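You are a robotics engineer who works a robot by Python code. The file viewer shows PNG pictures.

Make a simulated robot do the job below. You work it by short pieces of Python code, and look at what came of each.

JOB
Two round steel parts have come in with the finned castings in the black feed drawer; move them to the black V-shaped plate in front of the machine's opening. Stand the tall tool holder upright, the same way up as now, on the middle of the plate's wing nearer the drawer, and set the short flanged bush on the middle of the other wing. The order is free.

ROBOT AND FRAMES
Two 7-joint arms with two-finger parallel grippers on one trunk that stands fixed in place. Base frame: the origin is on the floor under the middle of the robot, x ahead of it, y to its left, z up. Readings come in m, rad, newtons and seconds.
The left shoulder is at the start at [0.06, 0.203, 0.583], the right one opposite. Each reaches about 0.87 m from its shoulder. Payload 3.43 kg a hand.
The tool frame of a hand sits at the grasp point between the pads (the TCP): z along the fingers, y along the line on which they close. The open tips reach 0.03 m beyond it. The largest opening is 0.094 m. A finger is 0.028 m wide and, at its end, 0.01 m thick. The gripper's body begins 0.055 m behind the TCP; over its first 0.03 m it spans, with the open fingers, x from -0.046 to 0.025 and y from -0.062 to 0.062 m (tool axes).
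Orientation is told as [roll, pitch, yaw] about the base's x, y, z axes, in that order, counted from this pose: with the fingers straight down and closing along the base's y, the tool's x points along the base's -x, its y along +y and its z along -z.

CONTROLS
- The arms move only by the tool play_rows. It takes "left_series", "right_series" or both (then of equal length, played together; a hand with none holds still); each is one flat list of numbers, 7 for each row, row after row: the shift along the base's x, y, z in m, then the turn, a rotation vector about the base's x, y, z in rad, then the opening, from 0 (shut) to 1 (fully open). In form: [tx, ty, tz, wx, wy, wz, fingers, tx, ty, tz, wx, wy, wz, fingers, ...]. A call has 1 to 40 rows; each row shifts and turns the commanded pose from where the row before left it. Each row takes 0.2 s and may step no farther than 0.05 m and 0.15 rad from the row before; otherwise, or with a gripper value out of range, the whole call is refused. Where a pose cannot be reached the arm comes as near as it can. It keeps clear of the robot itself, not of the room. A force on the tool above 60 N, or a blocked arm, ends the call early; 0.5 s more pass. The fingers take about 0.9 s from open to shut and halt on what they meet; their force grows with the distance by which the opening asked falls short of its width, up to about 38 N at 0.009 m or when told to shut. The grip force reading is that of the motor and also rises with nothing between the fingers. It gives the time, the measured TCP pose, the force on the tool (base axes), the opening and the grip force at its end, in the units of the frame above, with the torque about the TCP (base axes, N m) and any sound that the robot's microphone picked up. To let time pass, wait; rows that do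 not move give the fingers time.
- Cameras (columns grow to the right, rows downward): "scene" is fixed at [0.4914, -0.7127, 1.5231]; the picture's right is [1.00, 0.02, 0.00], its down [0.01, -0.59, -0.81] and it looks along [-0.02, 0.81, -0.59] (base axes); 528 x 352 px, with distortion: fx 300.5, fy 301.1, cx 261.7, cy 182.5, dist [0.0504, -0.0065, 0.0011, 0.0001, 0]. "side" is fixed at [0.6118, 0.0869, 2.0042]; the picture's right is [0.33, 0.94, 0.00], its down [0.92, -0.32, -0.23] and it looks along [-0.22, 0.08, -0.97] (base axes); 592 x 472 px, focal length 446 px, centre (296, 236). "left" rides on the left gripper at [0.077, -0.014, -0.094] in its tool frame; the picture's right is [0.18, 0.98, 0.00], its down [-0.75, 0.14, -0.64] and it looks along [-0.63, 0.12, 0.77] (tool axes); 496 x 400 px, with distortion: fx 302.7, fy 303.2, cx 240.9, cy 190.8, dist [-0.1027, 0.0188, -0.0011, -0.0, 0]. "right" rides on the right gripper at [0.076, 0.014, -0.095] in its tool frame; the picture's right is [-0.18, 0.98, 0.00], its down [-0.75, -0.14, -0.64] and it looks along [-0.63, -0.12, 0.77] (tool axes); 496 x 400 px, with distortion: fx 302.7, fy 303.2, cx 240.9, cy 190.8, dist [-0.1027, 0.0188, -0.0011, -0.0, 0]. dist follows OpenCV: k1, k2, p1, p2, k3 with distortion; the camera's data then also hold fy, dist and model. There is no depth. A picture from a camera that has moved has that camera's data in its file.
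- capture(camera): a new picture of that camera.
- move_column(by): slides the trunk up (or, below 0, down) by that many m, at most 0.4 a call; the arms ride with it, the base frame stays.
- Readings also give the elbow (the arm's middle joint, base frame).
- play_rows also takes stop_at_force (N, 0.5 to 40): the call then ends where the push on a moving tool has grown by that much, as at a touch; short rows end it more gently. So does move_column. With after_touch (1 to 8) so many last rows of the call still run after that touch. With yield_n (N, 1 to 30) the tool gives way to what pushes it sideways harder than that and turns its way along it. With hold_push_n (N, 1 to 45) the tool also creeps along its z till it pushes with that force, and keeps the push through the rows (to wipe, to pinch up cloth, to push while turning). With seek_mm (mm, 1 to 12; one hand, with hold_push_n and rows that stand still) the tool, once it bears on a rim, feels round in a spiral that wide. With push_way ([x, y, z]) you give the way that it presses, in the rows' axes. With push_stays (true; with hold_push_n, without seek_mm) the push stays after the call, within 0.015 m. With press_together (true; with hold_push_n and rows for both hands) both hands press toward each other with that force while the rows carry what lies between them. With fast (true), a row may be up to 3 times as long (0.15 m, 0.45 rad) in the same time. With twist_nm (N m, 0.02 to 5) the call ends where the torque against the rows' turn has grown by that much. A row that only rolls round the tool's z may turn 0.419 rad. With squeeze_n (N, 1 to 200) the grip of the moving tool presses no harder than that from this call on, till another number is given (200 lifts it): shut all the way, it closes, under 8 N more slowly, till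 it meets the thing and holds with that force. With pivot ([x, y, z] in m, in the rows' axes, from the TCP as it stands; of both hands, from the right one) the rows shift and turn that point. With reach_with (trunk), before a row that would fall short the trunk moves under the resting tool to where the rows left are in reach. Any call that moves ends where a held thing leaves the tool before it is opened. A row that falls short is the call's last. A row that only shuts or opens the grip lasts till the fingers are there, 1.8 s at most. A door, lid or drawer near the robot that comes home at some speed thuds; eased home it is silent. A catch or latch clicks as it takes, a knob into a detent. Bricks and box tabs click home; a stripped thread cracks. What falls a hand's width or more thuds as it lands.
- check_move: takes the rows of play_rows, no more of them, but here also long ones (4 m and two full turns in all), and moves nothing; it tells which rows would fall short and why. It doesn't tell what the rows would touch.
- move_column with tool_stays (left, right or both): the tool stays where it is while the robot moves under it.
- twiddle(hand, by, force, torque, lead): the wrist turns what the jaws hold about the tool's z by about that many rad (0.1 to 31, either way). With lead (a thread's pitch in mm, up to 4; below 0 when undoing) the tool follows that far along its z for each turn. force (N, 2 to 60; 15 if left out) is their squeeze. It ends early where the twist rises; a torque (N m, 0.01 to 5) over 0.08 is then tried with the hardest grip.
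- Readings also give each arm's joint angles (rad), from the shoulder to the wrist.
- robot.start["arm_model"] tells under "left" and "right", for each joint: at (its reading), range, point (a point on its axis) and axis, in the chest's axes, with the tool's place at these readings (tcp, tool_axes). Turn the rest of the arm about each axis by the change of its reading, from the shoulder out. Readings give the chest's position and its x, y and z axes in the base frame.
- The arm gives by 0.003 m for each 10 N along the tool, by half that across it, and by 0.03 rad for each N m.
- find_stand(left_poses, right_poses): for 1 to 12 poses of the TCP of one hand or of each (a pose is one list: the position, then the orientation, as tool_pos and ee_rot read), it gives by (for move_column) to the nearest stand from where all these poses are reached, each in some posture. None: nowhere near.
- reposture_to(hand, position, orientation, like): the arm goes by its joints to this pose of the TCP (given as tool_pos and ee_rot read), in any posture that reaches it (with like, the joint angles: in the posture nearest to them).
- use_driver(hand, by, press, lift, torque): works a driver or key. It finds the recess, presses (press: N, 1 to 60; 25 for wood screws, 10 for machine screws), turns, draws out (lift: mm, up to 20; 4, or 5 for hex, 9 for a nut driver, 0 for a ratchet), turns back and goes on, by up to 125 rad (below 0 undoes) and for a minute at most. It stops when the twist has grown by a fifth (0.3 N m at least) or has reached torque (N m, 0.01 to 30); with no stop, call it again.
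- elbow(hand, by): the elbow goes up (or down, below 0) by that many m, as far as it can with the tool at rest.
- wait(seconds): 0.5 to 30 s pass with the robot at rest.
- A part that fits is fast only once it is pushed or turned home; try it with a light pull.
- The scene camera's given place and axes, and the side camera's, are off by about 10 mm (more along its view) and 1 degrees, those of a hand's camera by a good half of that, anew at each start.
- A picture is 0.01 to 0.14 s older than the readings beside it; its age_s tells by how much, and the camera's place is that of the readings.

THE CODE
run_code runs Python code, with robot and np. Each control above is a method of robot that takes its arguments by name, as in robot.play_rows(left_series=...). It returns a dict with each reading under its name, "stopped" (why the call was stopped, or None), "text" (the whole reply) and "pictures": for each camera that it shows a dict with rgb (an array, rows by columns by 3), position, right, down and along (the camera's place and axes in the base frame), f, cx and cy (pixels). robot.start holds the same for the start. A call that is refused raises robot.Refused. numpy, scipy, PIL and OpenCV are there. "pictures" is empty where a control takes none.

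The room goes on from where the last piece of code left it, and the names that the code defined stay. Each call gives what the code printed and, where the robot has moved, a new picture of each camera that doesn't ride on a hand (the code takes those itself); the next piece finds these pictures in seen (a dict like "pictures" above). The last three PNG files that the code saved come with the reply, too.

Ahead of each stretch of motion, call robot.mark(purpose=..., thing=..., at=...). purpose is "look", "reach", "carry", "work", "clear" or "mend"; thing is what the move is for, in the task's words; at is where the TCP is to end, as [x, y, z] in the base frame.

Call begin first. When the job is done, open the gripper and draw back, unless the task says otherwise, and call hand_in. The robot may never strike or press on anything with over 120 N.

Request:
begin()

```text
The code runs in /workdir/runs/start0.
time_s: 0.0
left_tool_pos: [0.4251, 0.2029, 0.8559]
left_ee_rot: [0.001, 0.002, 0.0]
left_wrist_force: [1.0, 0.4, 0.8]
left_torque: [-0.01, 0.0, 0.01]
left_width: 0.0939
left_finger_force: 0.1
left_joint angles: [-0.393, 0.199, 0.045, 1.093, -0.356, 1.977, 0.316]
left_elbow: [0.1562, 0.2796, 0.9068]
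right_tool_pos: [0.424, -0.202, 0.8566]
right_ee_rot: [0.0, 0.001, 0.0]
right_wrist_force: [-0.2, -0.1, 0.6]
right_torque: [-0.02, -0.02, 0.0]
right_width: 0.0943
right_finger_force: 0.1
right_joint angles: [-0.812, 0.222, -0.52, 1.089, -0.243, 1.953, 0.216]
right_elbow: [0.1457, -0.2526, 0.9135]
trunk travel left (down, up): [-0.138, 0.112]
chest position: [0.0008, -0.001, 0.5819]
chest axes: [[1.0, 0.0, -0.002], [0.0, 1.0, -0.0001], [0.002, 0.0001, 1.0]]
at 0 s; pictures: scene, side
```

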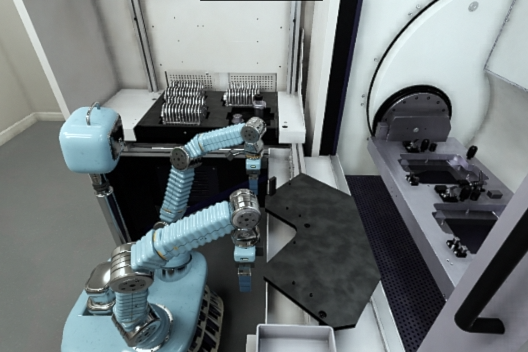

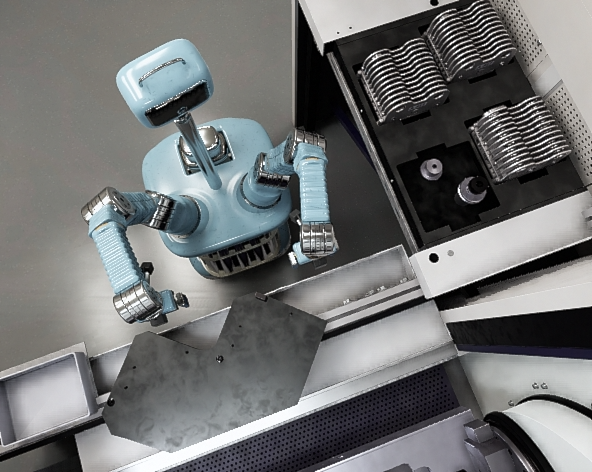

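```python
import cv2, json
from PIL import Image
S=robot.start
print(S.keys())
for k,v in S.items():
    if k not in('pictures',): print(k, v)
for c,p in S['pictures'].items():
    print(c,{k:v for k,v in p.items() if k!='rgb'})
def crop(p,box,s,name):
    im=Image.fromarray(p['rgb'] if isinstance(p,dict) else p).crop(box)
    im=im.resize((im.width*s,im.height*s),Image.BICUBIC); im.save(name)
crop(S['pictures']['side'],(380,110,540,250),6,'a.png')
crop(S['pictures']['scene'],(200,60,340,180),7,'b.png')
crop(S['pictures']['side'],(80,230,460,472),3,'c.png')
```

```text
dict_keys(['stopped', 'text', 'time_s', 'left_tool_pos', 'left_ee_rot', 'left_wrist_force', 'left_torque', 'left_width', 'left_finger_force', 'left_joint angles', 'left_elbow', 'right_tool_pos', 'right_ee_rot', 'right_wrist_force', 'right_torque', 'right_width', 'right_finger_force', 'right_joint angles', 'right_elbow', 'trunk travel left (down, up)', 'chest position', 'chest axes', 'pictures', 'arm_model'])
stopped None
text time_s: 0.0
left_tool_pos: [0.4251, 0.2029, 0.8559]
left_ee_rot: [0.001, 0.002, 0.0]
left_wrist_force: [1.0, 0.4, 0.8]
left_torque: [-0.01, 0.0, 0.01]
left_width: 0.0939
left_finger_force: 0.1
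left_joint angles: [-0.393, 0.199, 0.045, 1.093, -0.356, 1.977, 0.316]
left_elbow: [0.1562, 0.2796, 0.9068]
right_tool_pos: [0.424, -0.202, 0.8566]
right_ee_rot: [0.0, 0.001, 0.0]
right_wrist_force: [-0.2, -0.1, 0.6]
right_torque: [-0.02, -0.02, 0.0]
right_width: 0.0943
right_finger_force: 0.1
right_joint angles: [-0.812, 0.222, -0.52, 1.089, -0.243, 1.953, 0.216]
right_elbow: [0.1457, -0.2526, 0.9135]
trunk travel left (down, up): [-0.138, 0.112]
chest position: [0.0008, -0.001, 0.5819]
chest axes: [[1.0, 0.0, -0.002], [0.0, 1.0, -0.0001], [0.002, 0.0001, 1.0]]
time_s 0.0
left_tool_pos [0.4251, 0.2029, 0.8559]
left_ee_rot [0.001, 0.002, 0.0]
left_wrist_force [1.0, 0.4, 0.8]
left_torque [-0.01, 0.0, 0.01]
left_width 0.0939
left_finger_force 0.1
left_joint angles [-0.393, 0.199, 0.045, 1.093, -0.356, 1.977, 0.316]
left_elbow [0.1562, 0.2796, 0.9068]
right_tool_pos [0.424, -0.202, 0.8566]
right_ee_rot [0.0, 0.001, 0.0]
right_wrist_force [-0.2, -0.1, 0.6]
right_torque [-0.02, -0.02, 0.0]
right_width 0.0943
right_finger_force 0.1
right_joint angles [-0.812, 0.222, -0.52, 1.089, -0.243, 1.953, 0.216]
right_elbow [0.1457, -0.2526, 0.9135]
trunk travel left (down, up) [-0.138, 0.112]
chest position [0.0008, -0.001, 0.5819]
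chest axes [[1.0, 0.0, -0.002], [0.0, 1.0, -0.0001], [0.002, 0.0001, 1.0]]
arm_model {'left': {'at': [-0.392, 0.19967, 0.04538, 1.09275, -0.35535, 1.97798, 0.31608], 'range': [[-2.25147, 2.25147], [-1.46608, 2.05949], [-2.56563, 2.56563], [0.03491, 2.56563], [-2.86234, 2.86234], [-2.00713, 2.00713], [-3.00197, 3.00197]], 'point': [[0.0592, 0.1473, -0.1509], [0.0589, 0.2028, 0.0012], [0.0775, 0.23, 0.0987], [0.1535, 0.2769, 0.3247], [0.2329, 0.2643, 0.3965], [0.4206, 0.2028, 0.4824], [0.4208, 0.2028, 0.4124]], 'axis': [[-0.0018, 0.3428, 0.9394], [0.3826, 0.8682, -0.3161], [-0.1815, -0.2649, -0.9471], [0.4233, 0.8482, -0.3183], [-0.8716, 0.2854, -0.3986], [0.3109, 0.9505, 0.0009], [-0.0029, 0.0001, 1.0]], 'slides': [False, False, False, False, False, False, False], 'tcp': [0.4212, 0.2028, 0.2774], 'tool_axes': [[-1.0, 0.0, -0.0029], [0.0, 1.0, -0.0001], [0.0029, -0.0001, -1.0]]}, 'right': {'at': [-0.81193, 0.22218, -0.51993, 1.08821, -0.24312, 1.95267, 0.2159], 'range': [[-2.25147, 2.25147], [-1.46608, 2.05949], [-2.56563, 2.56563], [0.03491, 2.56563], [-2.86234, 2.86234], [-2.00713, 2.00713], [-3.00197, 3.00197]], 'point': [[0.0592, -0.1473, -0.1509], [0.0589, -0.2029, 0.0012], [0.0743, -0.2218, 0.1012], [0.1447, -0.2544, 0.3315], [0.2253, -0.2456, 0.4024], [0.4202, -0.2028, 0.4835], [0.4205, -0.2028, 0.4135]], 'axis': [[0.0018, 0.343, -0.9394], [-0.726, 0.6464, 0.2346], [0.1497, -0.1844, 0.9714], [-0.2966, 0.9288, 0.222], [0.905, 0.1991, 0.3761], [-0.2144, 0.9767, -0.001], [0.0038, -0.0002, -1.0]], 'slides': [False, False, False, False, False, False, False], 'tcp': [0.421, -0.2028, 0.2785], 'tool_axes': [[-1.0, -0.0002, -0.0038], [-0.0002, 1.0, -0.0002], [0.0038, -0.0002, -1.0]]}}
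scene {'position': array([ 0.4914, -0.7127,  1.5231]), 'right': array([0.9998, 0.0193, 0.    ]), 'down': array([ 0.0114, -0.5887, -0.8083]), 'along': array([-0.0156,  0.8081, -0.5888]), 'f': 300.5, 'cx': 261.7, 'cy': 182.5, 'fy': 301.1, 'dist': array([ 0.0504, -0.0065,  0.0011,  0.0001,  0.    ]), 'model': 'radial', 'age_s': 0.079}
right {'position': array([ 0.3489, -0.1887,  0.9518]), 'right': array([1.850e-01, 9.827e-01, 5.000e-04]), 'down': array([ 0.7536, -0.1421,  0.6418]), 'along': array([ 0.6308, -0.1184, -0.7669]), 'f': 302.7, 'cx': 240.9, 'cy': 190.8, 'fy': 303.2, 'dist': array([-0.1027,  0.0188, -0.0011, -0.    ,  0.    ]), 'model': 'radial', 'age_s': 0.043}
left {'position': array([0.3491, 0.1873, 0.9517]), 'right': array([-1.837e-01,  9.830e-01,  4.000e-04]), 'down': array([0.7538, 0.1407, 0.6418]), 'along': array([ 0.6309,  0.1181, -0.7669]), 'f': 302.7, 'cx': 240.9, 'cy': 190.8, 'fy': 303.2, 'dist': array([-0.1027,  0.0188, -0.0011, -0.    ,  0.    ]), 'model': 'radial', 'age_s': 0.027}
side {'position': array([0.6118, 0.0869, 2.0042]), 'right': array([0.3309, 0.9437, 0.    ]), 'down': array([ 0.9185, -0.3221, -0.2294]), 'along': array([-0.2164,  0.0759, -0.9733]), 'f': 446.3, 'cx': 296.0, 'cy': 236.0, 'age_s': 0.116}
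at 0 s; pictures: a.png, b.png, c.png
```

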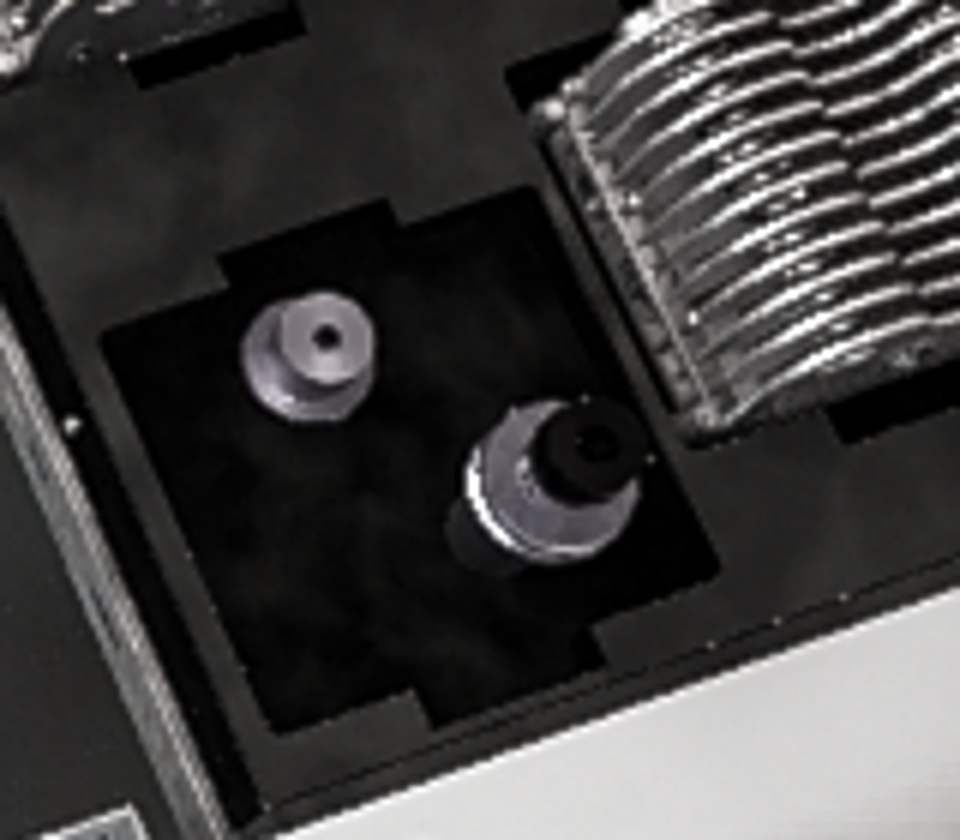

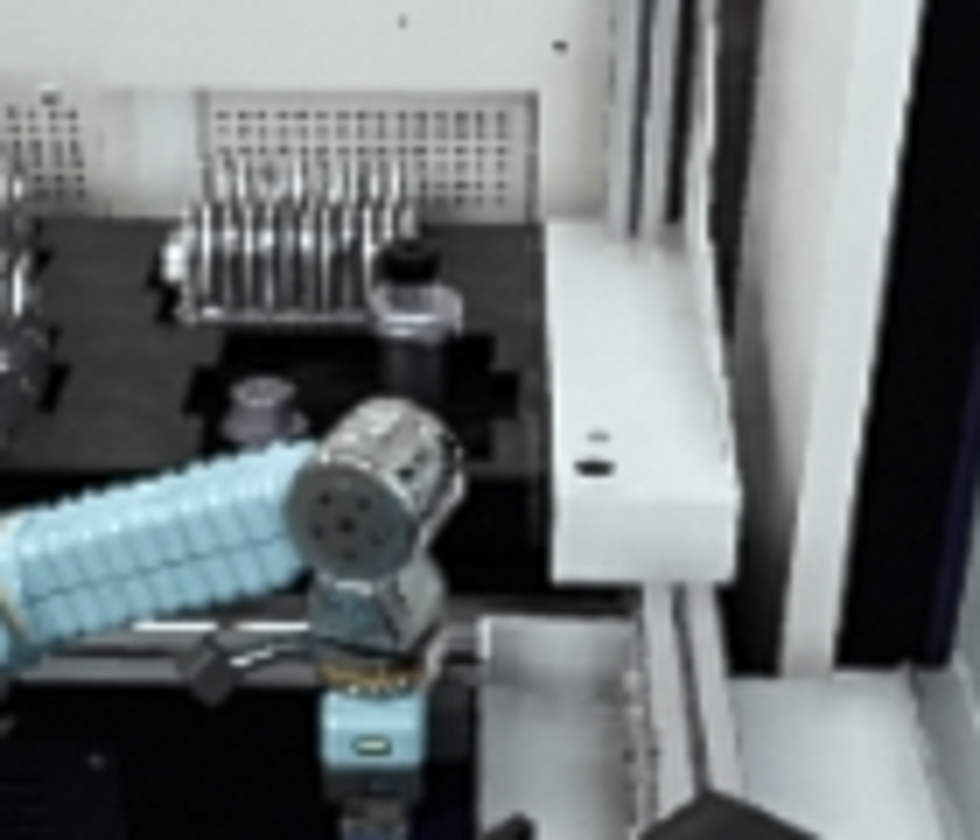

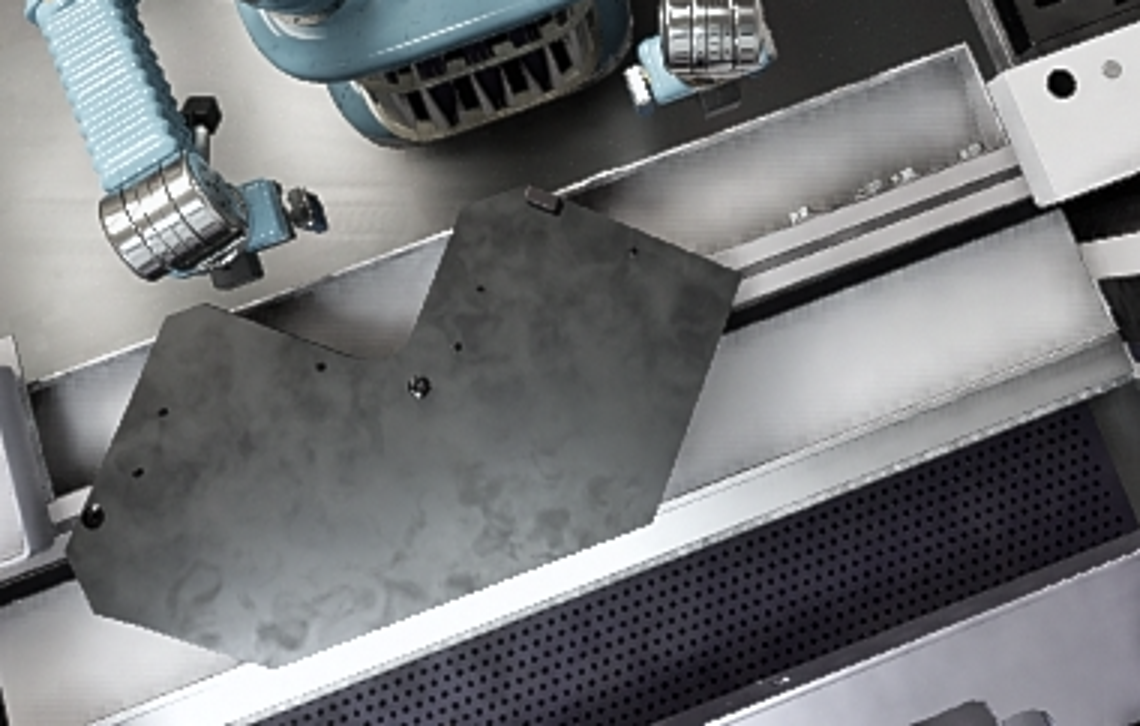

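```python
P=S['pictures']
crop(P['left'],(0,0,496,400),2,'a.png')
crop(P['right'],(0,0,496,400),2,'b.png')
crop(P['scene'],(240,150,410,345),5,'c.png')
```

```text
at 0 s; pictures: a.png, b.png, c.png
```

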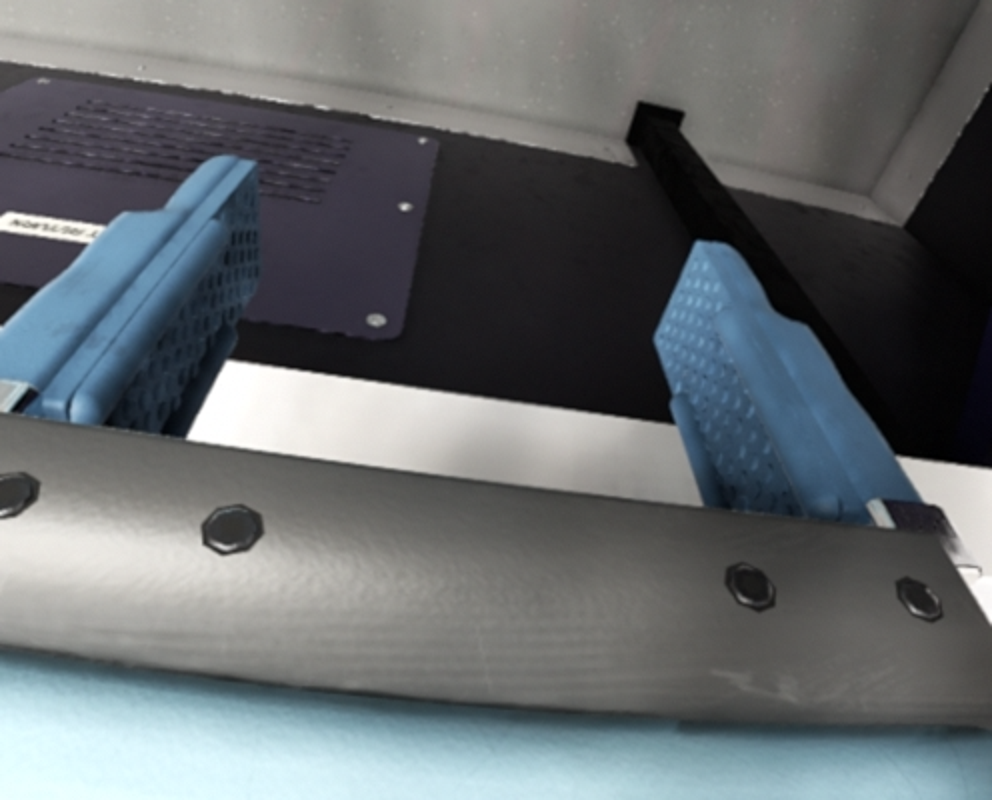

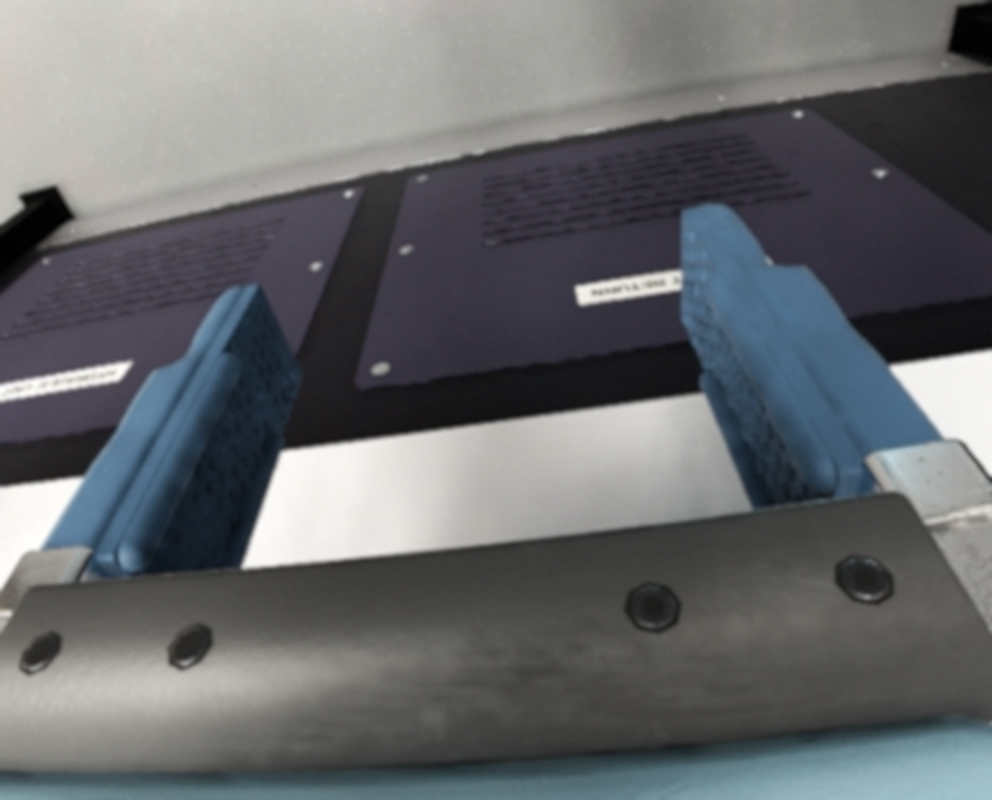

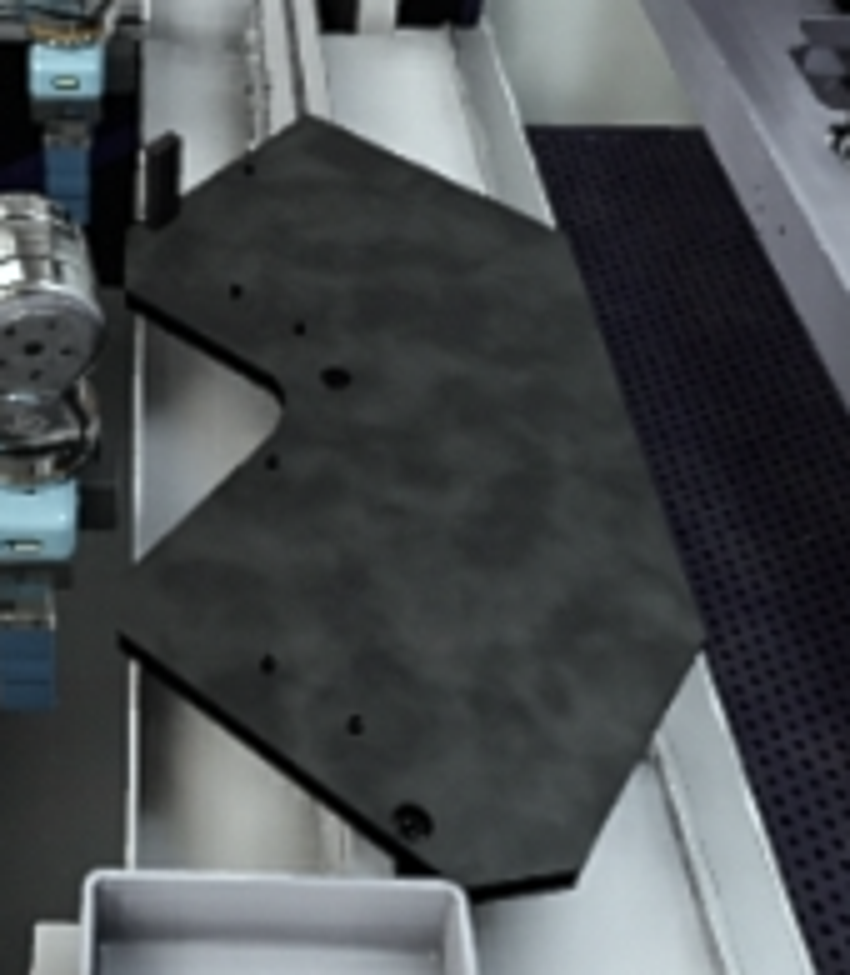

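```python
def ray(p,u,v):
    fx=p['f']; fy=p.get('fy',fx)
    K=np.array([[fx,0,p['cx']],[0,fy,p['cy']],[0,0,1.]])
    d=np.array(p.get('dist',np.zeros(5)),float)
    x,y=cv2.undistortPoints(np.array([[[u,v]]],float),K,d)[0,0]
    r=x*np.array(p['right'])+y*np.array(p['down'])+np.array(p['along'])
    return np.array(p['position'],float),r/np.linalg.norm(r)
def proj(p,X):
    X=np.atleast_2d(X)-np.array(p['position'])
    c=np.stack([X@np.array(p['right']),X@np.array(p['down']),X@np.array(p['along'])],1)
    fx=p['f']; fy=p.get('fy',fx)
    K=np.array([[fx,0,p['cx']],[0,fy,p['cy']],[0,0,1.]])
    d=np.array(p.get('dist',np.zeros(5)),float)
    return cv2.projectPoints(c,np.zeros(3),np.zeros(3),K,d)[0][:,0]
def tri(rs):
    A=np.zeros((3,3));b=np.zeros(3)
    for o,d in rs:
        M=np.eye(3)-np.outer(d,d);A+=M;b+=M@o
    X=np.linalg.solve(A,b)
    return X,[np.linalg.norm(np.cross(X-o,d)) for o,d in rs]
def onz(p,u,v,z):
    o,d=ray(p,u,v); return o+d*(z-o[2])/d[2]
def un(o,s,xy): return (o[0]+xy[0]/s-0.5,o[1]+xy[1]/s-0.5)
np.set_printoptions(precision=4,suppress=True)
pairs={'A':((741,272),(308,114)),'B':((655,520),(563,232)),'C':((272,668),(706,640)),'D':((95,612),(577,872)),'F':((165,316),(120,632)),'I':((460,210),(127,290)),
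'h1':((633,251),(249,169)),'h2':((480,289),(236,291)),'h3':((458,347),(299,328)),'h4':((419,387),(336,377)),'h5':((321,367),(272,462)),'h6':((163,412),(268,664)),'h7':((138,472),(355,724)),'h8':((92,516),(412,822))}
PP={}
for k,(a,b) in pairs.items():
    PP[k]=(un((80,230),3,a),un((240,150),5,b))
for k,(a,b) in {'bushtop':((326,337),(264,391)),'holdtop':((595,447),(410,255)),'pock1':((535,186),(224,334)),'pock2':((719,572),(492,337))}.items():
    PP[k]=(un((380,110),6,a),un((200,60),7,b))
PP['blackhole']=(un((80,230),3,(1061,84)),un((200,60),7,(594,467)))
PP['greyhole']=(un((80,230),3,(1112,69)),un((200,60),7,(598,436)))
for k,(a,b) in PP.items():
    X,e=tri([ray(P['side'],*a),ray(P['scene'],*b)]);print(k,X,np.round(e,4))
for c in('side','scene'):
    for h in('left','right'):
        T=np.array(S[h+'_tool_pos'])
        print(c,h,proj(P[c],[T+[0,.052,-.03],T+[0,-.052,-.03],P[h]['position']]))
crop(P['scene'],(215,110,295,310),6,'a.png')
crop(P['side'],(100,200,350,340),5,'b.png')
```

```text
A [0.6016 0.1693 0.9286] [0.0118 0.0118]
B [0.7529 0.0428 0.9249] [0.0106 0.0106]
C [ 0.7538 -0.2607  0.9238] [0.0076 0.0076]
D [ 0.6699 -0.3744  0.9241] [0.005 0.005]
F [ 0.4798 -0.2674  0.9292] [0.0073 0.0073]
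I [ 0.4791 -0.0243  0.9304] [0.0088 0.0088]
h1 [0.5571 0.0945 0.9347] [0.0104 0.0104]
h2 [ 0.5438 -0.0281  0.9339] [0.0092 0.0092]
h3 [ 0.5796 -0.0581  0.9319] [0.0086 0.0086]
h4 [ 0.5978 -0.096   0.9297] [0.0081 0.0081]
h5 [ 0.5578 -0.1626  0.9321] [0.0076 0.0076]
h6 [ 0.5487 -0.2862  0.933 ] [0.0063 0.0063]
h7 [ 0.5849 -0.3156  0.9327] [0.0062 0.0062]
h8 [ 0.604  -0.3579  0.9291] [0.0061 0.0061]
bushtop [0.3442 0.5417 0.9801] [0.0148 0.0148]
holdtop [0.4367 0.5879 1.0508] [0.014 0.014]
pock1 [0.308  0.6543 0.9717] [0.0139 0.0139]
pock2 [0.4877 0.6547 0.9703] [0.016 0.016]
blackhole [0.5511 0.453  0.9701] [0.0133 0.0133]
greyhole [0.5543 0.495  0.9711] [0.0143 0.0143]
side left [[331.9878 252.6267]
 [295.4825 265.278 ]
 [299.2052 222.808 ]]
side right [[186.9065 302.4219]
 [148.4344 315.7515]
 [149.9052 273.3438]]
scene left [[249.7112 180.776 ]
 [248.2558 197.2677]
 [226.4638 162.8344]]
scene right [[241.9997 263.185 ]
 [239.0268 295.9713]
 [209.3061 242.6872]]
at 0 s; pictures: a.png, b.png
```

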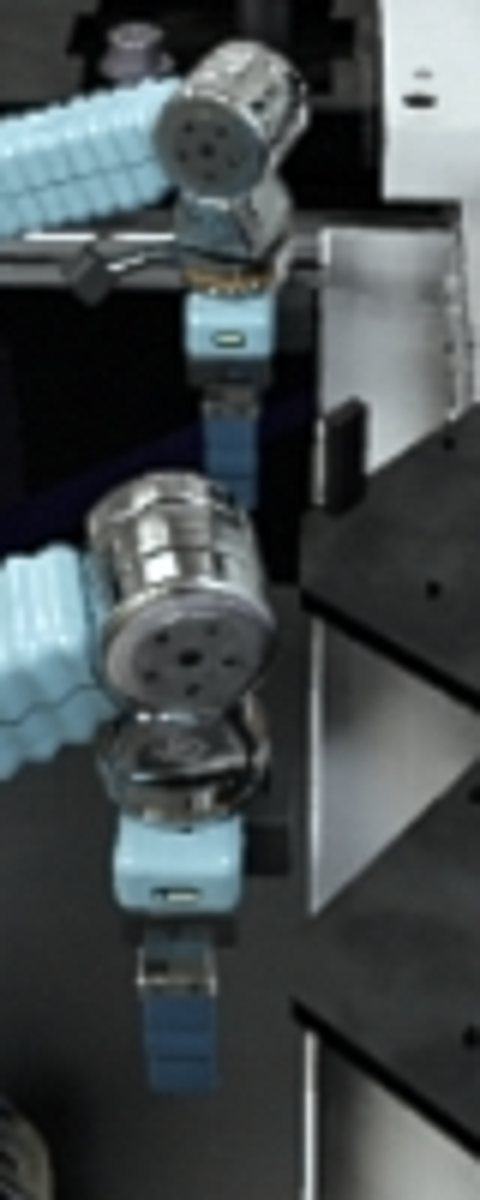

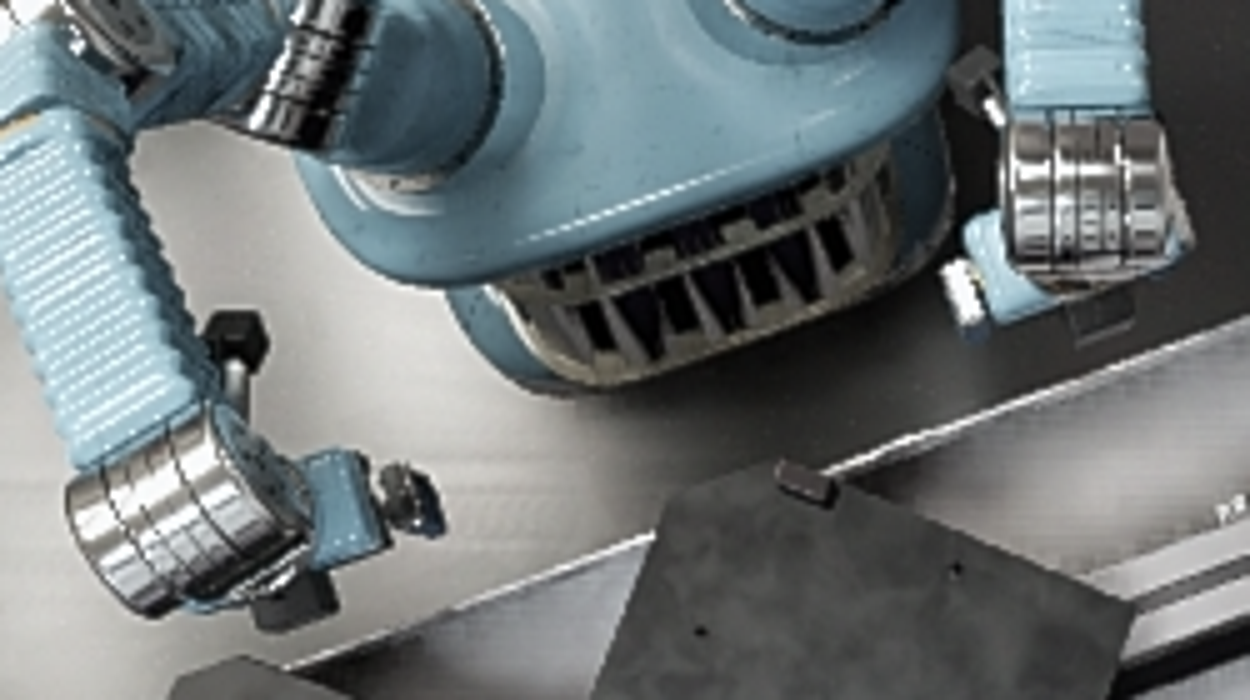

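```python
from scipy.spatial.transform import Rotation as Rot
from scipy.optimize import least_squares
AM=S['arm_model']
def fk(h,q,chest,full=False,cax=None):
    m=AM[h];R=np.eye(3);t=np.zeros(3);pts=[];axs=[]
    for i in range(7):
        p=np.array(m['point'][i]);a=np.array(m['axis'][i]);a=a/np.linalg.norm(a)
        pts.append(R@p+t);axs.append(R@a)
        Ri=Rot.from_rotvec(a*(q[i]-m['at'][i])).as_matrix()
        t=R@(p-Ri@p)+t;R=R@Ri
    C=np.eye(3) if cax is None else np.array(cax).T
    T=C@(R@np.array(m['tcp'])+t)+chest;Rt=C@R@np.array(m['tool_axes']).T
    if full: return T,Rt,np.array(pts)@C.T+chest,np.array(axs)@C.T
    return T,Rt
ch=np.array(S['chest position'])
W={}
for h in('left','right'):
    T,Rt,pts,axs=fk(h,S[h+'_joint angles'],ch,True,S['chest axes']);print(T,S[h+'_tool_pos'],pts[5],axs[5]);W[h]=(pts[5]+np.array(S[h+'_tool_pos'])-T,axs[5])
def avg(c,n=8):
    ps=[robot.capture(camera=c)['pictures'][c] for i in range(n)]
    p=dict(ps[-1]);p['rgbf']=np.mean([x['rgb'].astype(float) for x in ps],0);p['rgb']=p['rgbf'].round().astype(np.uint8);return p
A0={c:avg(c) for c in('side','scene')}
def gcrop(p,box,s,name,g=0.55,marks=None):
    a=p.get('rgbf',p['rgb']).astype(np.float32)[box[1]:box[3],box[0]:box[2]]
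    a=255*(a/255)**g
    a=np.clip(cv2.resize(a,None,fx=s,fy=s,interpolation=cv2.INTER_CUBIC),0,255).astype(np.uint8).copy()
    if marks is not None:
        for m in marks:
            cv2.circle(a,(int(round((m[0]+.5-box[0])*s-.5)),int(round((m[1]+.5-box[1])*s-.5))),1,(255,0,0),-1)
    Image.fromarray(a).save(name)
gcrop(A0['side'],(400,140,510,225),10,'a.png')
gcrop(A0['scene'],(220,85,285,135),16,'b.png')
gcrop(A0['side'],(280,0,592,320),3,'c.png')
```

```text
[0.4225 0.2018 0.8587] [0.4251, 0.2029, 0.8559] [0.422  0.2018 1.0637] [0.3111 0.9504 0.0009]
[ 0.4222 -0.2038  0.8594] [0.424, -0.202, 0.8566] [ 0.422  -0.2037  1.0644] [-0.2146  0.9767 -0.0005]
at 0 s; pictures: a.png, b.png, c.png
```

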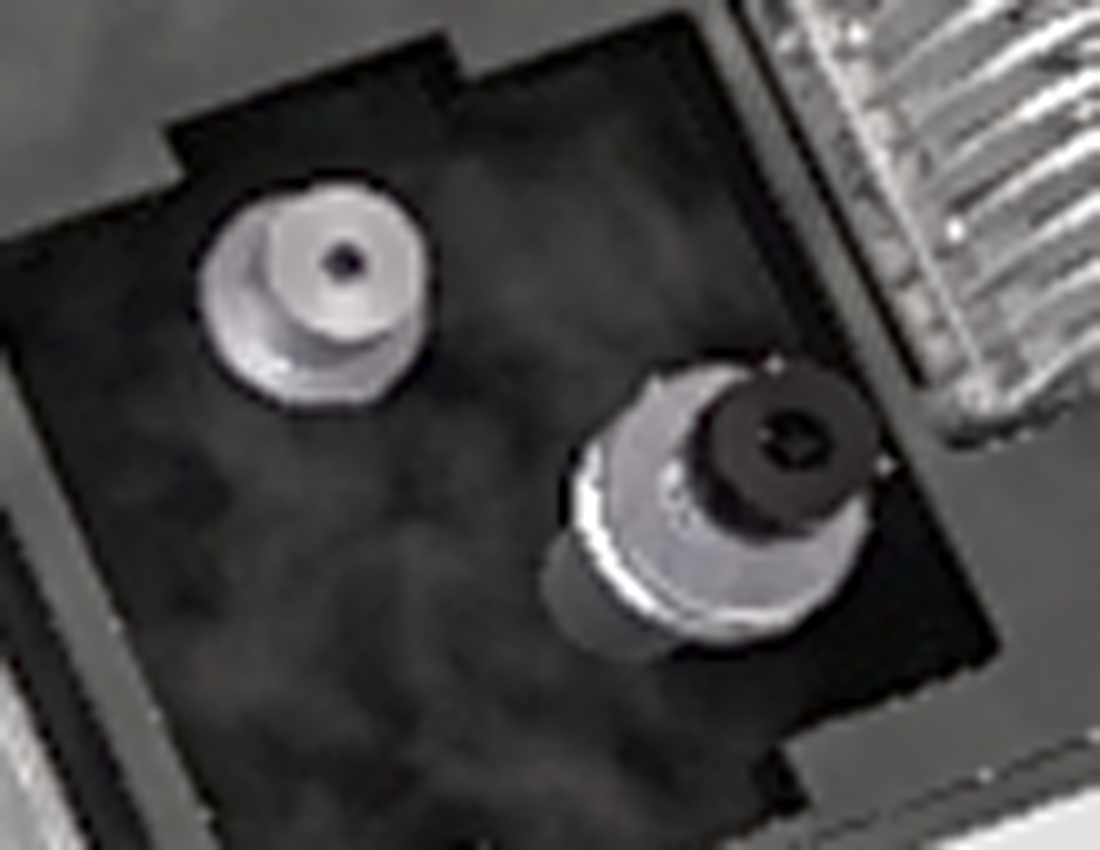

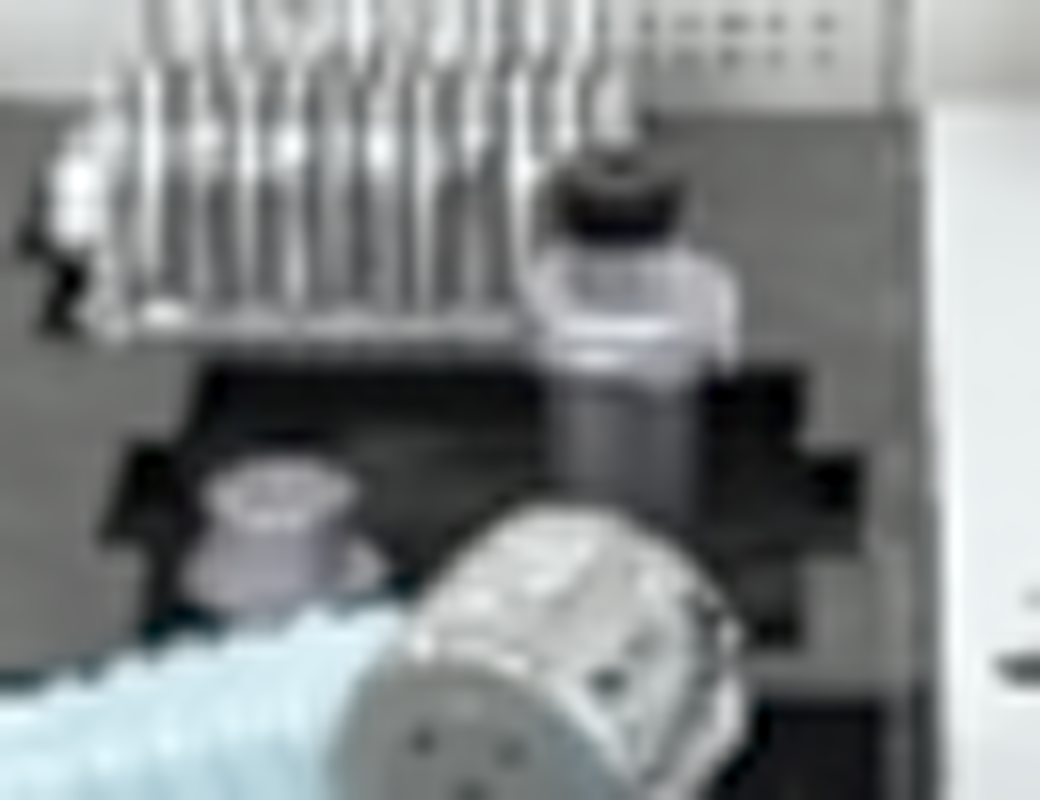

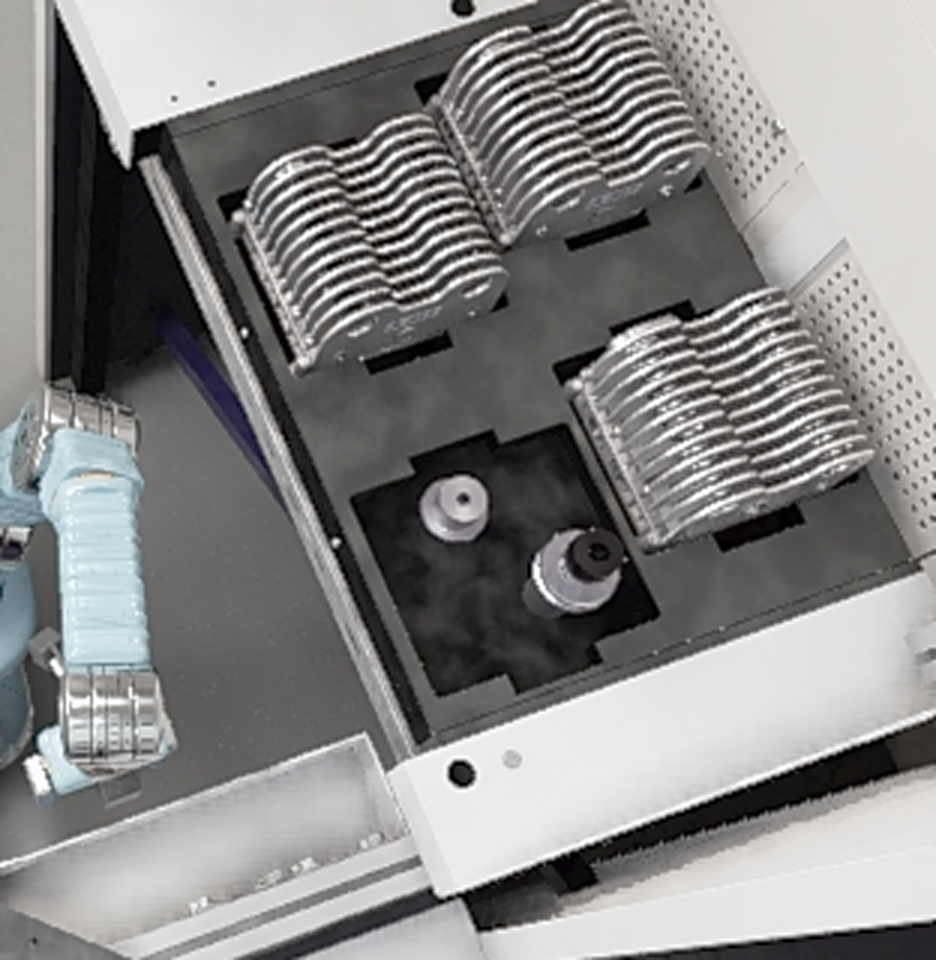

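```python
gcrop(A0['side'],(105,255,200,335),11,'a.png',0.7)
gcrop(A0['side'],(275,200,350,280),11,'b.png',0.7)
gcrop(A0['scene'],(215,110,295,310),6,'c.png',0.7)
```

```text
at 0 s; pictures: a.png, b.png, c.png
```

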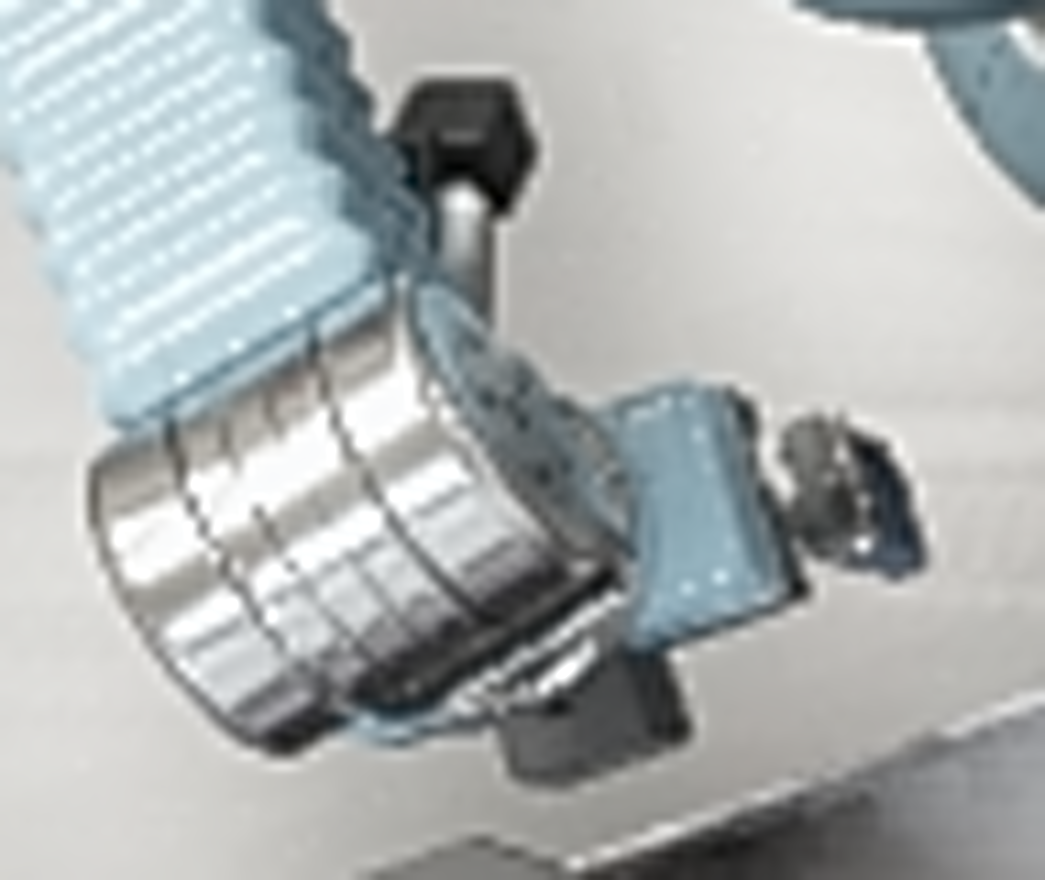

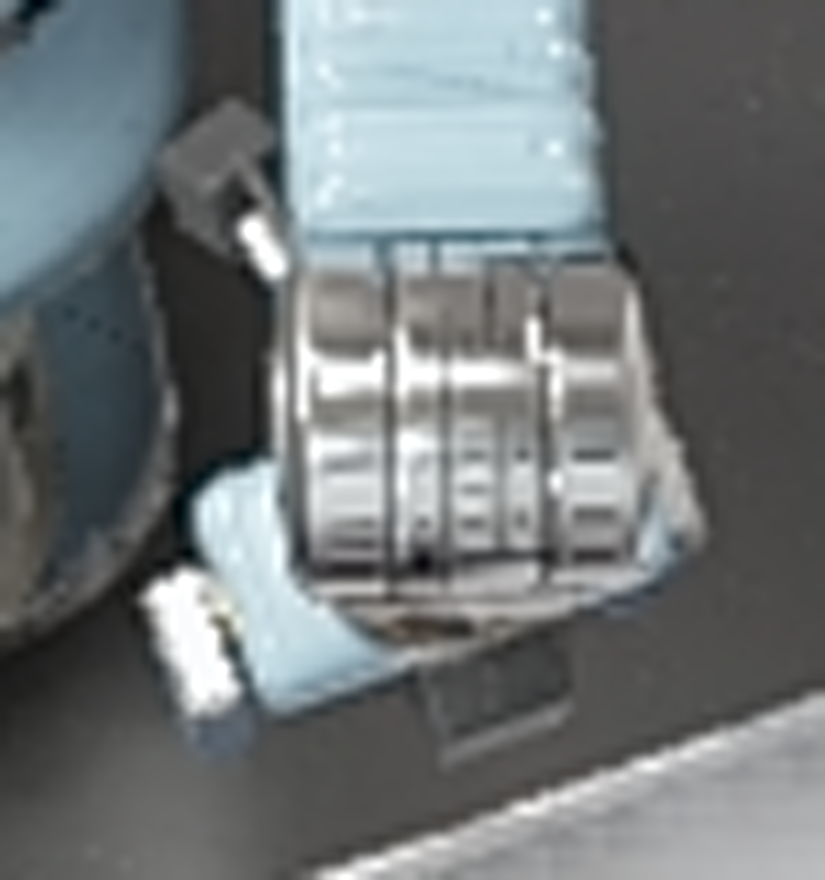

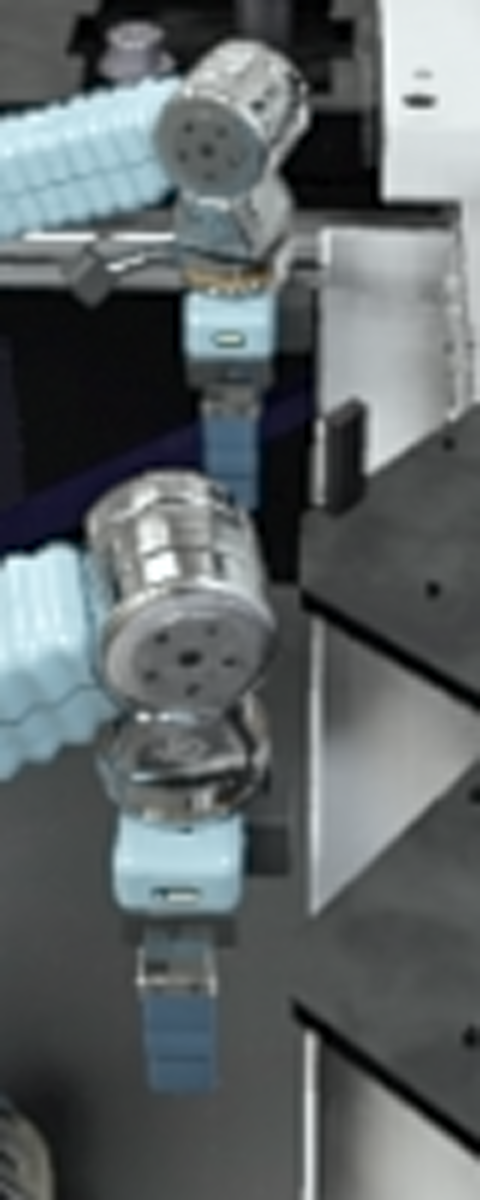

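```python
def adj(p,x):
    q=dict(p);R=Rot.from_rotvec(x[3:6]).as_matrix()
    q['position']=np.array(p['position'])+x[:3]
    for k in('right','down','along'): q[k]=R@np.array(p[k])
    return q
TL=np.array(S['left_tool_pos']);TR=np.array(S['right_tool_pos'])
PP['bushtop']=(un((400,140),10,(344,262)),un((220,85),16,(279,493)))
PP['holdtop']=(un((400,140),10,(793,440)),un((220,85),16,(618,168)))
PP['pock1']=(un((400,140),10,(688,8)),un((220,85),16,(200,365)))
PP['pock2']=(un((400,140),10,(1002,652)),un((220,85),16,(808,370)))
PP['pock3']=(un((400,140),10,(443,32)),un((220,85),16,(125,442)))
PP['pock4']=(un((400,140),10,(162,130)),un((220,85),16,(97,545)))
PP['pock5']=(un((400,140),10,(810,805)),un((220,85),16,(866,452)))
def known(d):
    return [('side',W['right'][0]+d*W['right'][1],un((105,255),11,(525,432)),.7),
    ('side',W['left'][0],un((275,200),11,(466,420)),.7),
    ('side',W['left'][0]-d*W['left'][1],un((275,200),11,(285,425)),1),
    ('side',TR+[0,.057,-.03],un((105,255),11,(905,505)),1.5),
    ('scene',W['right'][0]-d*W['right'][1],un((215,110),6,(188,658)),.7),
    ('scene',W['left'][0]-d*W['left'][1],un((215,110),6,(206,150)),.7),
    ('scene',TR+[0,-.057,-.03],un((215,110),6,(184,1091)),2),
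    ('scene',TL+[0,-.057,-.03],un((215,110),6,(233,510)),2)]
keys=list(PP)
plk=['A','B','C','D','F','I']+['h%d'%i for i in range(1,9)]
def res(x,pr=False):
    C={'side':adj(P['side'],x[:6]),'scene':adj(P['scene'],x[6:12])}
    r=list(x[:3]/.01)+list(x[3:6]/.012)+list(x[6:9]/.01)+list(x[9:12]/.012)+[(x[12]-.037)/.005]
    for c,X,uv,s in known(x[12]):
        e=proj(C[c],X)[0]-uv;r+=list(e/s)
        if pr:print(c,e)
    zs=[]
    for k in keys:
        a,b=PP[k];X,e=tri([ray(C['side'],*a),ray(C['scene'],*b)])
        r+=list((proj(C['side'],X)[0]-a)/.5)+list((proj(C['scene'],X)[0]-b)/.5)
        if k in plk: zs.append(X[2])
        if pr:print(k,X,np.round(e[0],4))
    zs=np.array(zs[:6]);r+=list((zs-zs.mean())/.002)
    return np.array(r)
x0=np.zeros(13);x0[12]=.037
sol=least_squares(res,x0,x_scale=.01,diff_step=None);print(sol.x);res(sol.x,True)
CX={'side':sol.x[:6],'scene':sol.x[6:12]}
C0={c:adj(A0[c],CX[c]) for c in CX}
```

```text
[-0.0073 -0.0037  0.0045  0.0018 -0.0105 -0.0144 -0.0113 -0.0109 -0.0036
 -0.0028  0.0024  0.0074  0.0357]
side [-0.5747 -0.9722]
side [0.0281 0.1007]
side [0.0698 0.198 ]
side [1.5904 0.9232]
scene [0.2529 0.1611]
scene [ 0.2375 -0.0667]
scene [0.3671 0.7763]
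scene [0.2495 0.1975]
A [0.5955 0.1713 0.9114] 0.0004
B [0.7487 0.0409 0.911 ] 0.0
C [ 0.748  -0.2674  0.9119] 0.0002
D [ 0.6627 -0.3823  0.9116] 0.0007
F [ 0.47   -0.2727  0.9131] 0.0009
I [ 0.47   -0.0254  0.9131] 0.0003
h1 [0.5498 0.0952 0.9177] 0.0001
h2 [ 0.5359 -0.0298  0.9176] 0.0001
h3 [ 0.5722 -0.0605  0.9163] 0.0003
h4 [ 0.5906 -0.0992  0.9146] 0.0004
h5 [ 0.5497 -0.1667  0.9169] 0.0001
h6 [ 0.54   -0.2922  0.9182] 0.0
h7 [ 0.5767 -0.3222  0.9187] 0.0001
h8 [ 0.5959 -0.3653  0.9155] 0.0004
bushtop [0.3321 0.5578 0.9564] 0.0002
holdtop [0.4277 0.602  1.0348] 0.0003
pock1 [0.2965 0.6737 0.9466] 0.0001
pock2 [0.481  0.6738 0.9469] 0.0007
blackhole [0.5448 0.4628 0.9504] 0.0006
greyhole [0.5482 0.5062 0.9509] 0.0001
pock3 [0.2814 0.6108 0.9485] 0.0003
pock4 [0.2829 0.5306 0.9524] 0.0001
pock5 [0.4993 0.612  0.9471] 0.0002
at 0 s; pictures: none, as the robot has not moved
```

```python
def axz(p,xy,uv):
    o,d=ray(p,*uv);t=((np.array(xy)-o[:2])@d[:2])/(d[:2]@d[:2]);X=o+t*d;return X,(X-o)@p['along']/p['f']
sd=C0['side']
for nm,xy,uv,r in[('bush top',(.3321,.5578),(344,262),8),('bush fl',(.3321,.5578),(315,296),11.3),('nut',(.4277,.602),(793,440),8.5),('flange top',(.4277,.602),(735,490),13),('flange bot',(.4277,.602),(702,520),12.8),('bottom',(.4277,.602),(622,582),8.1)]:
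    X,s=axz(sd,xy,un((400,140),10,uv));print(nm,X,2*r*s)
out=[(741,272),(655,520),(272,668),(95,612),(67,545),(165,316),(205,303),(350,357),(385,360),(408,342),(460,210),(525,186)]
poly=np.array([onz(sd,*un((80,230),3,a),.914) for a in out]);print(poly)
def ortho(p,z,xr,yr,s=1500,g=.6):
    xs=np.arange(xr[1],xr[0],-1/s);ys=np.arange(yr[1],yr[0],-1/s)
    X,Y=np.meshgrid(xs,ys,indexing='ij')
    uv=proj(p,np.stack([X.ravel(),Y.ravel(),np.full(X.size,z)],1)).reshape(X.shape+(2,)).astype(np.float32)
    im=cv2.remap(p['rgb'],uv[...,0],uv[...,1],cv2.INTER_CUBIC)
    im=(255*(im/255.)**g).astype(np.uint8).copy()
    for x in np.arange(np.ceil(xr[0]*10)/10,xr[1],.1):
        for y in np.arange(np.ceil(yr[0]*10)/10,yr[1],.1):
            c=(int((yr[1]-y)*s),int((xr[1]-x)*s));cv2.circle(im,c,2,(255,0,0),-1);cv2.putText(im,'%.1f,%.1f'%(x,y),c,0,.35,(255,255,0))
    return im
Image.fromarray(ortho(sd,.914,(.4,.82),(-.45,.25))).save('a.png')
Image.fromarray(ortho(sd,.948,(.1,.7),(.3,.9))).save('b.png')
xs,ys=np.meshgrid(np.arange(.4,.8,.002),np.arange(-.45,.25,.002))
pts=np.stack([xs.ravel(),ys.ravel()],1)
dd=np.array([cv2.pointPolygonTest(poly[:,:2].astype(np.float32),(float(a),float(b)),True) for a,b in pts])
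for nm,m in(('near',pts[:,1]>-.115),('far',pts[:,1]<-.115)):
    print(nm,pts[m&(dd>0)].mean(0),pts[m][dd[m].argmax()],dd[m].max())
gcrop(A0['scene'],(110,0,400,200),4,'c.png',.6)
```

```text
bush top [0.3322 0.5579 0.9561] 0.040180799021674686
bush fl [0.3321 0.5578 0.9325] 0.05792569805087098
nut [0.4279 0.6021 1.0345] 0.03916741559388164
flange top [0.4283 0.6022 0.9998] 0.06187257125563507
flange bot [0.4288 0.6024 0.9785] 0.06210798123939019
bottom [0.428  0.6021 0.9271] 0.041126612728187316
[[ 0.5951  0.1711  0.914 ]
 [ 0.7482  0.0411  0.914 ]
 [ 0.7476 -0.2666  0.914 ]
 [ 0.6633 -0.3815  0.914 ]
 [ 0.6093 -0.3893  0.914 ]
 [ 0.4692 -0.2724  0.914 ]
 [ 0.4704 -0.2397  0.914 ]
 [ 0.5503 -0.1436  0.914 ]
 [ 0.562  -0.1183  0.914 ]
 [ 0.5551 -0.0969  0.914 ]
 [ 0.4704 -0.0253  0.914 ]
 [ 0.4702  0.0305  0.914 ]]
near [0.6177 0.0047] [0.614 0.004] 0.11511031420143998
far [ 0.6231 -0.2388] [ 0.622 -0.24 ] 0.11679539411215224
at 0 s; pictures: a.png, b.png, c.png
```

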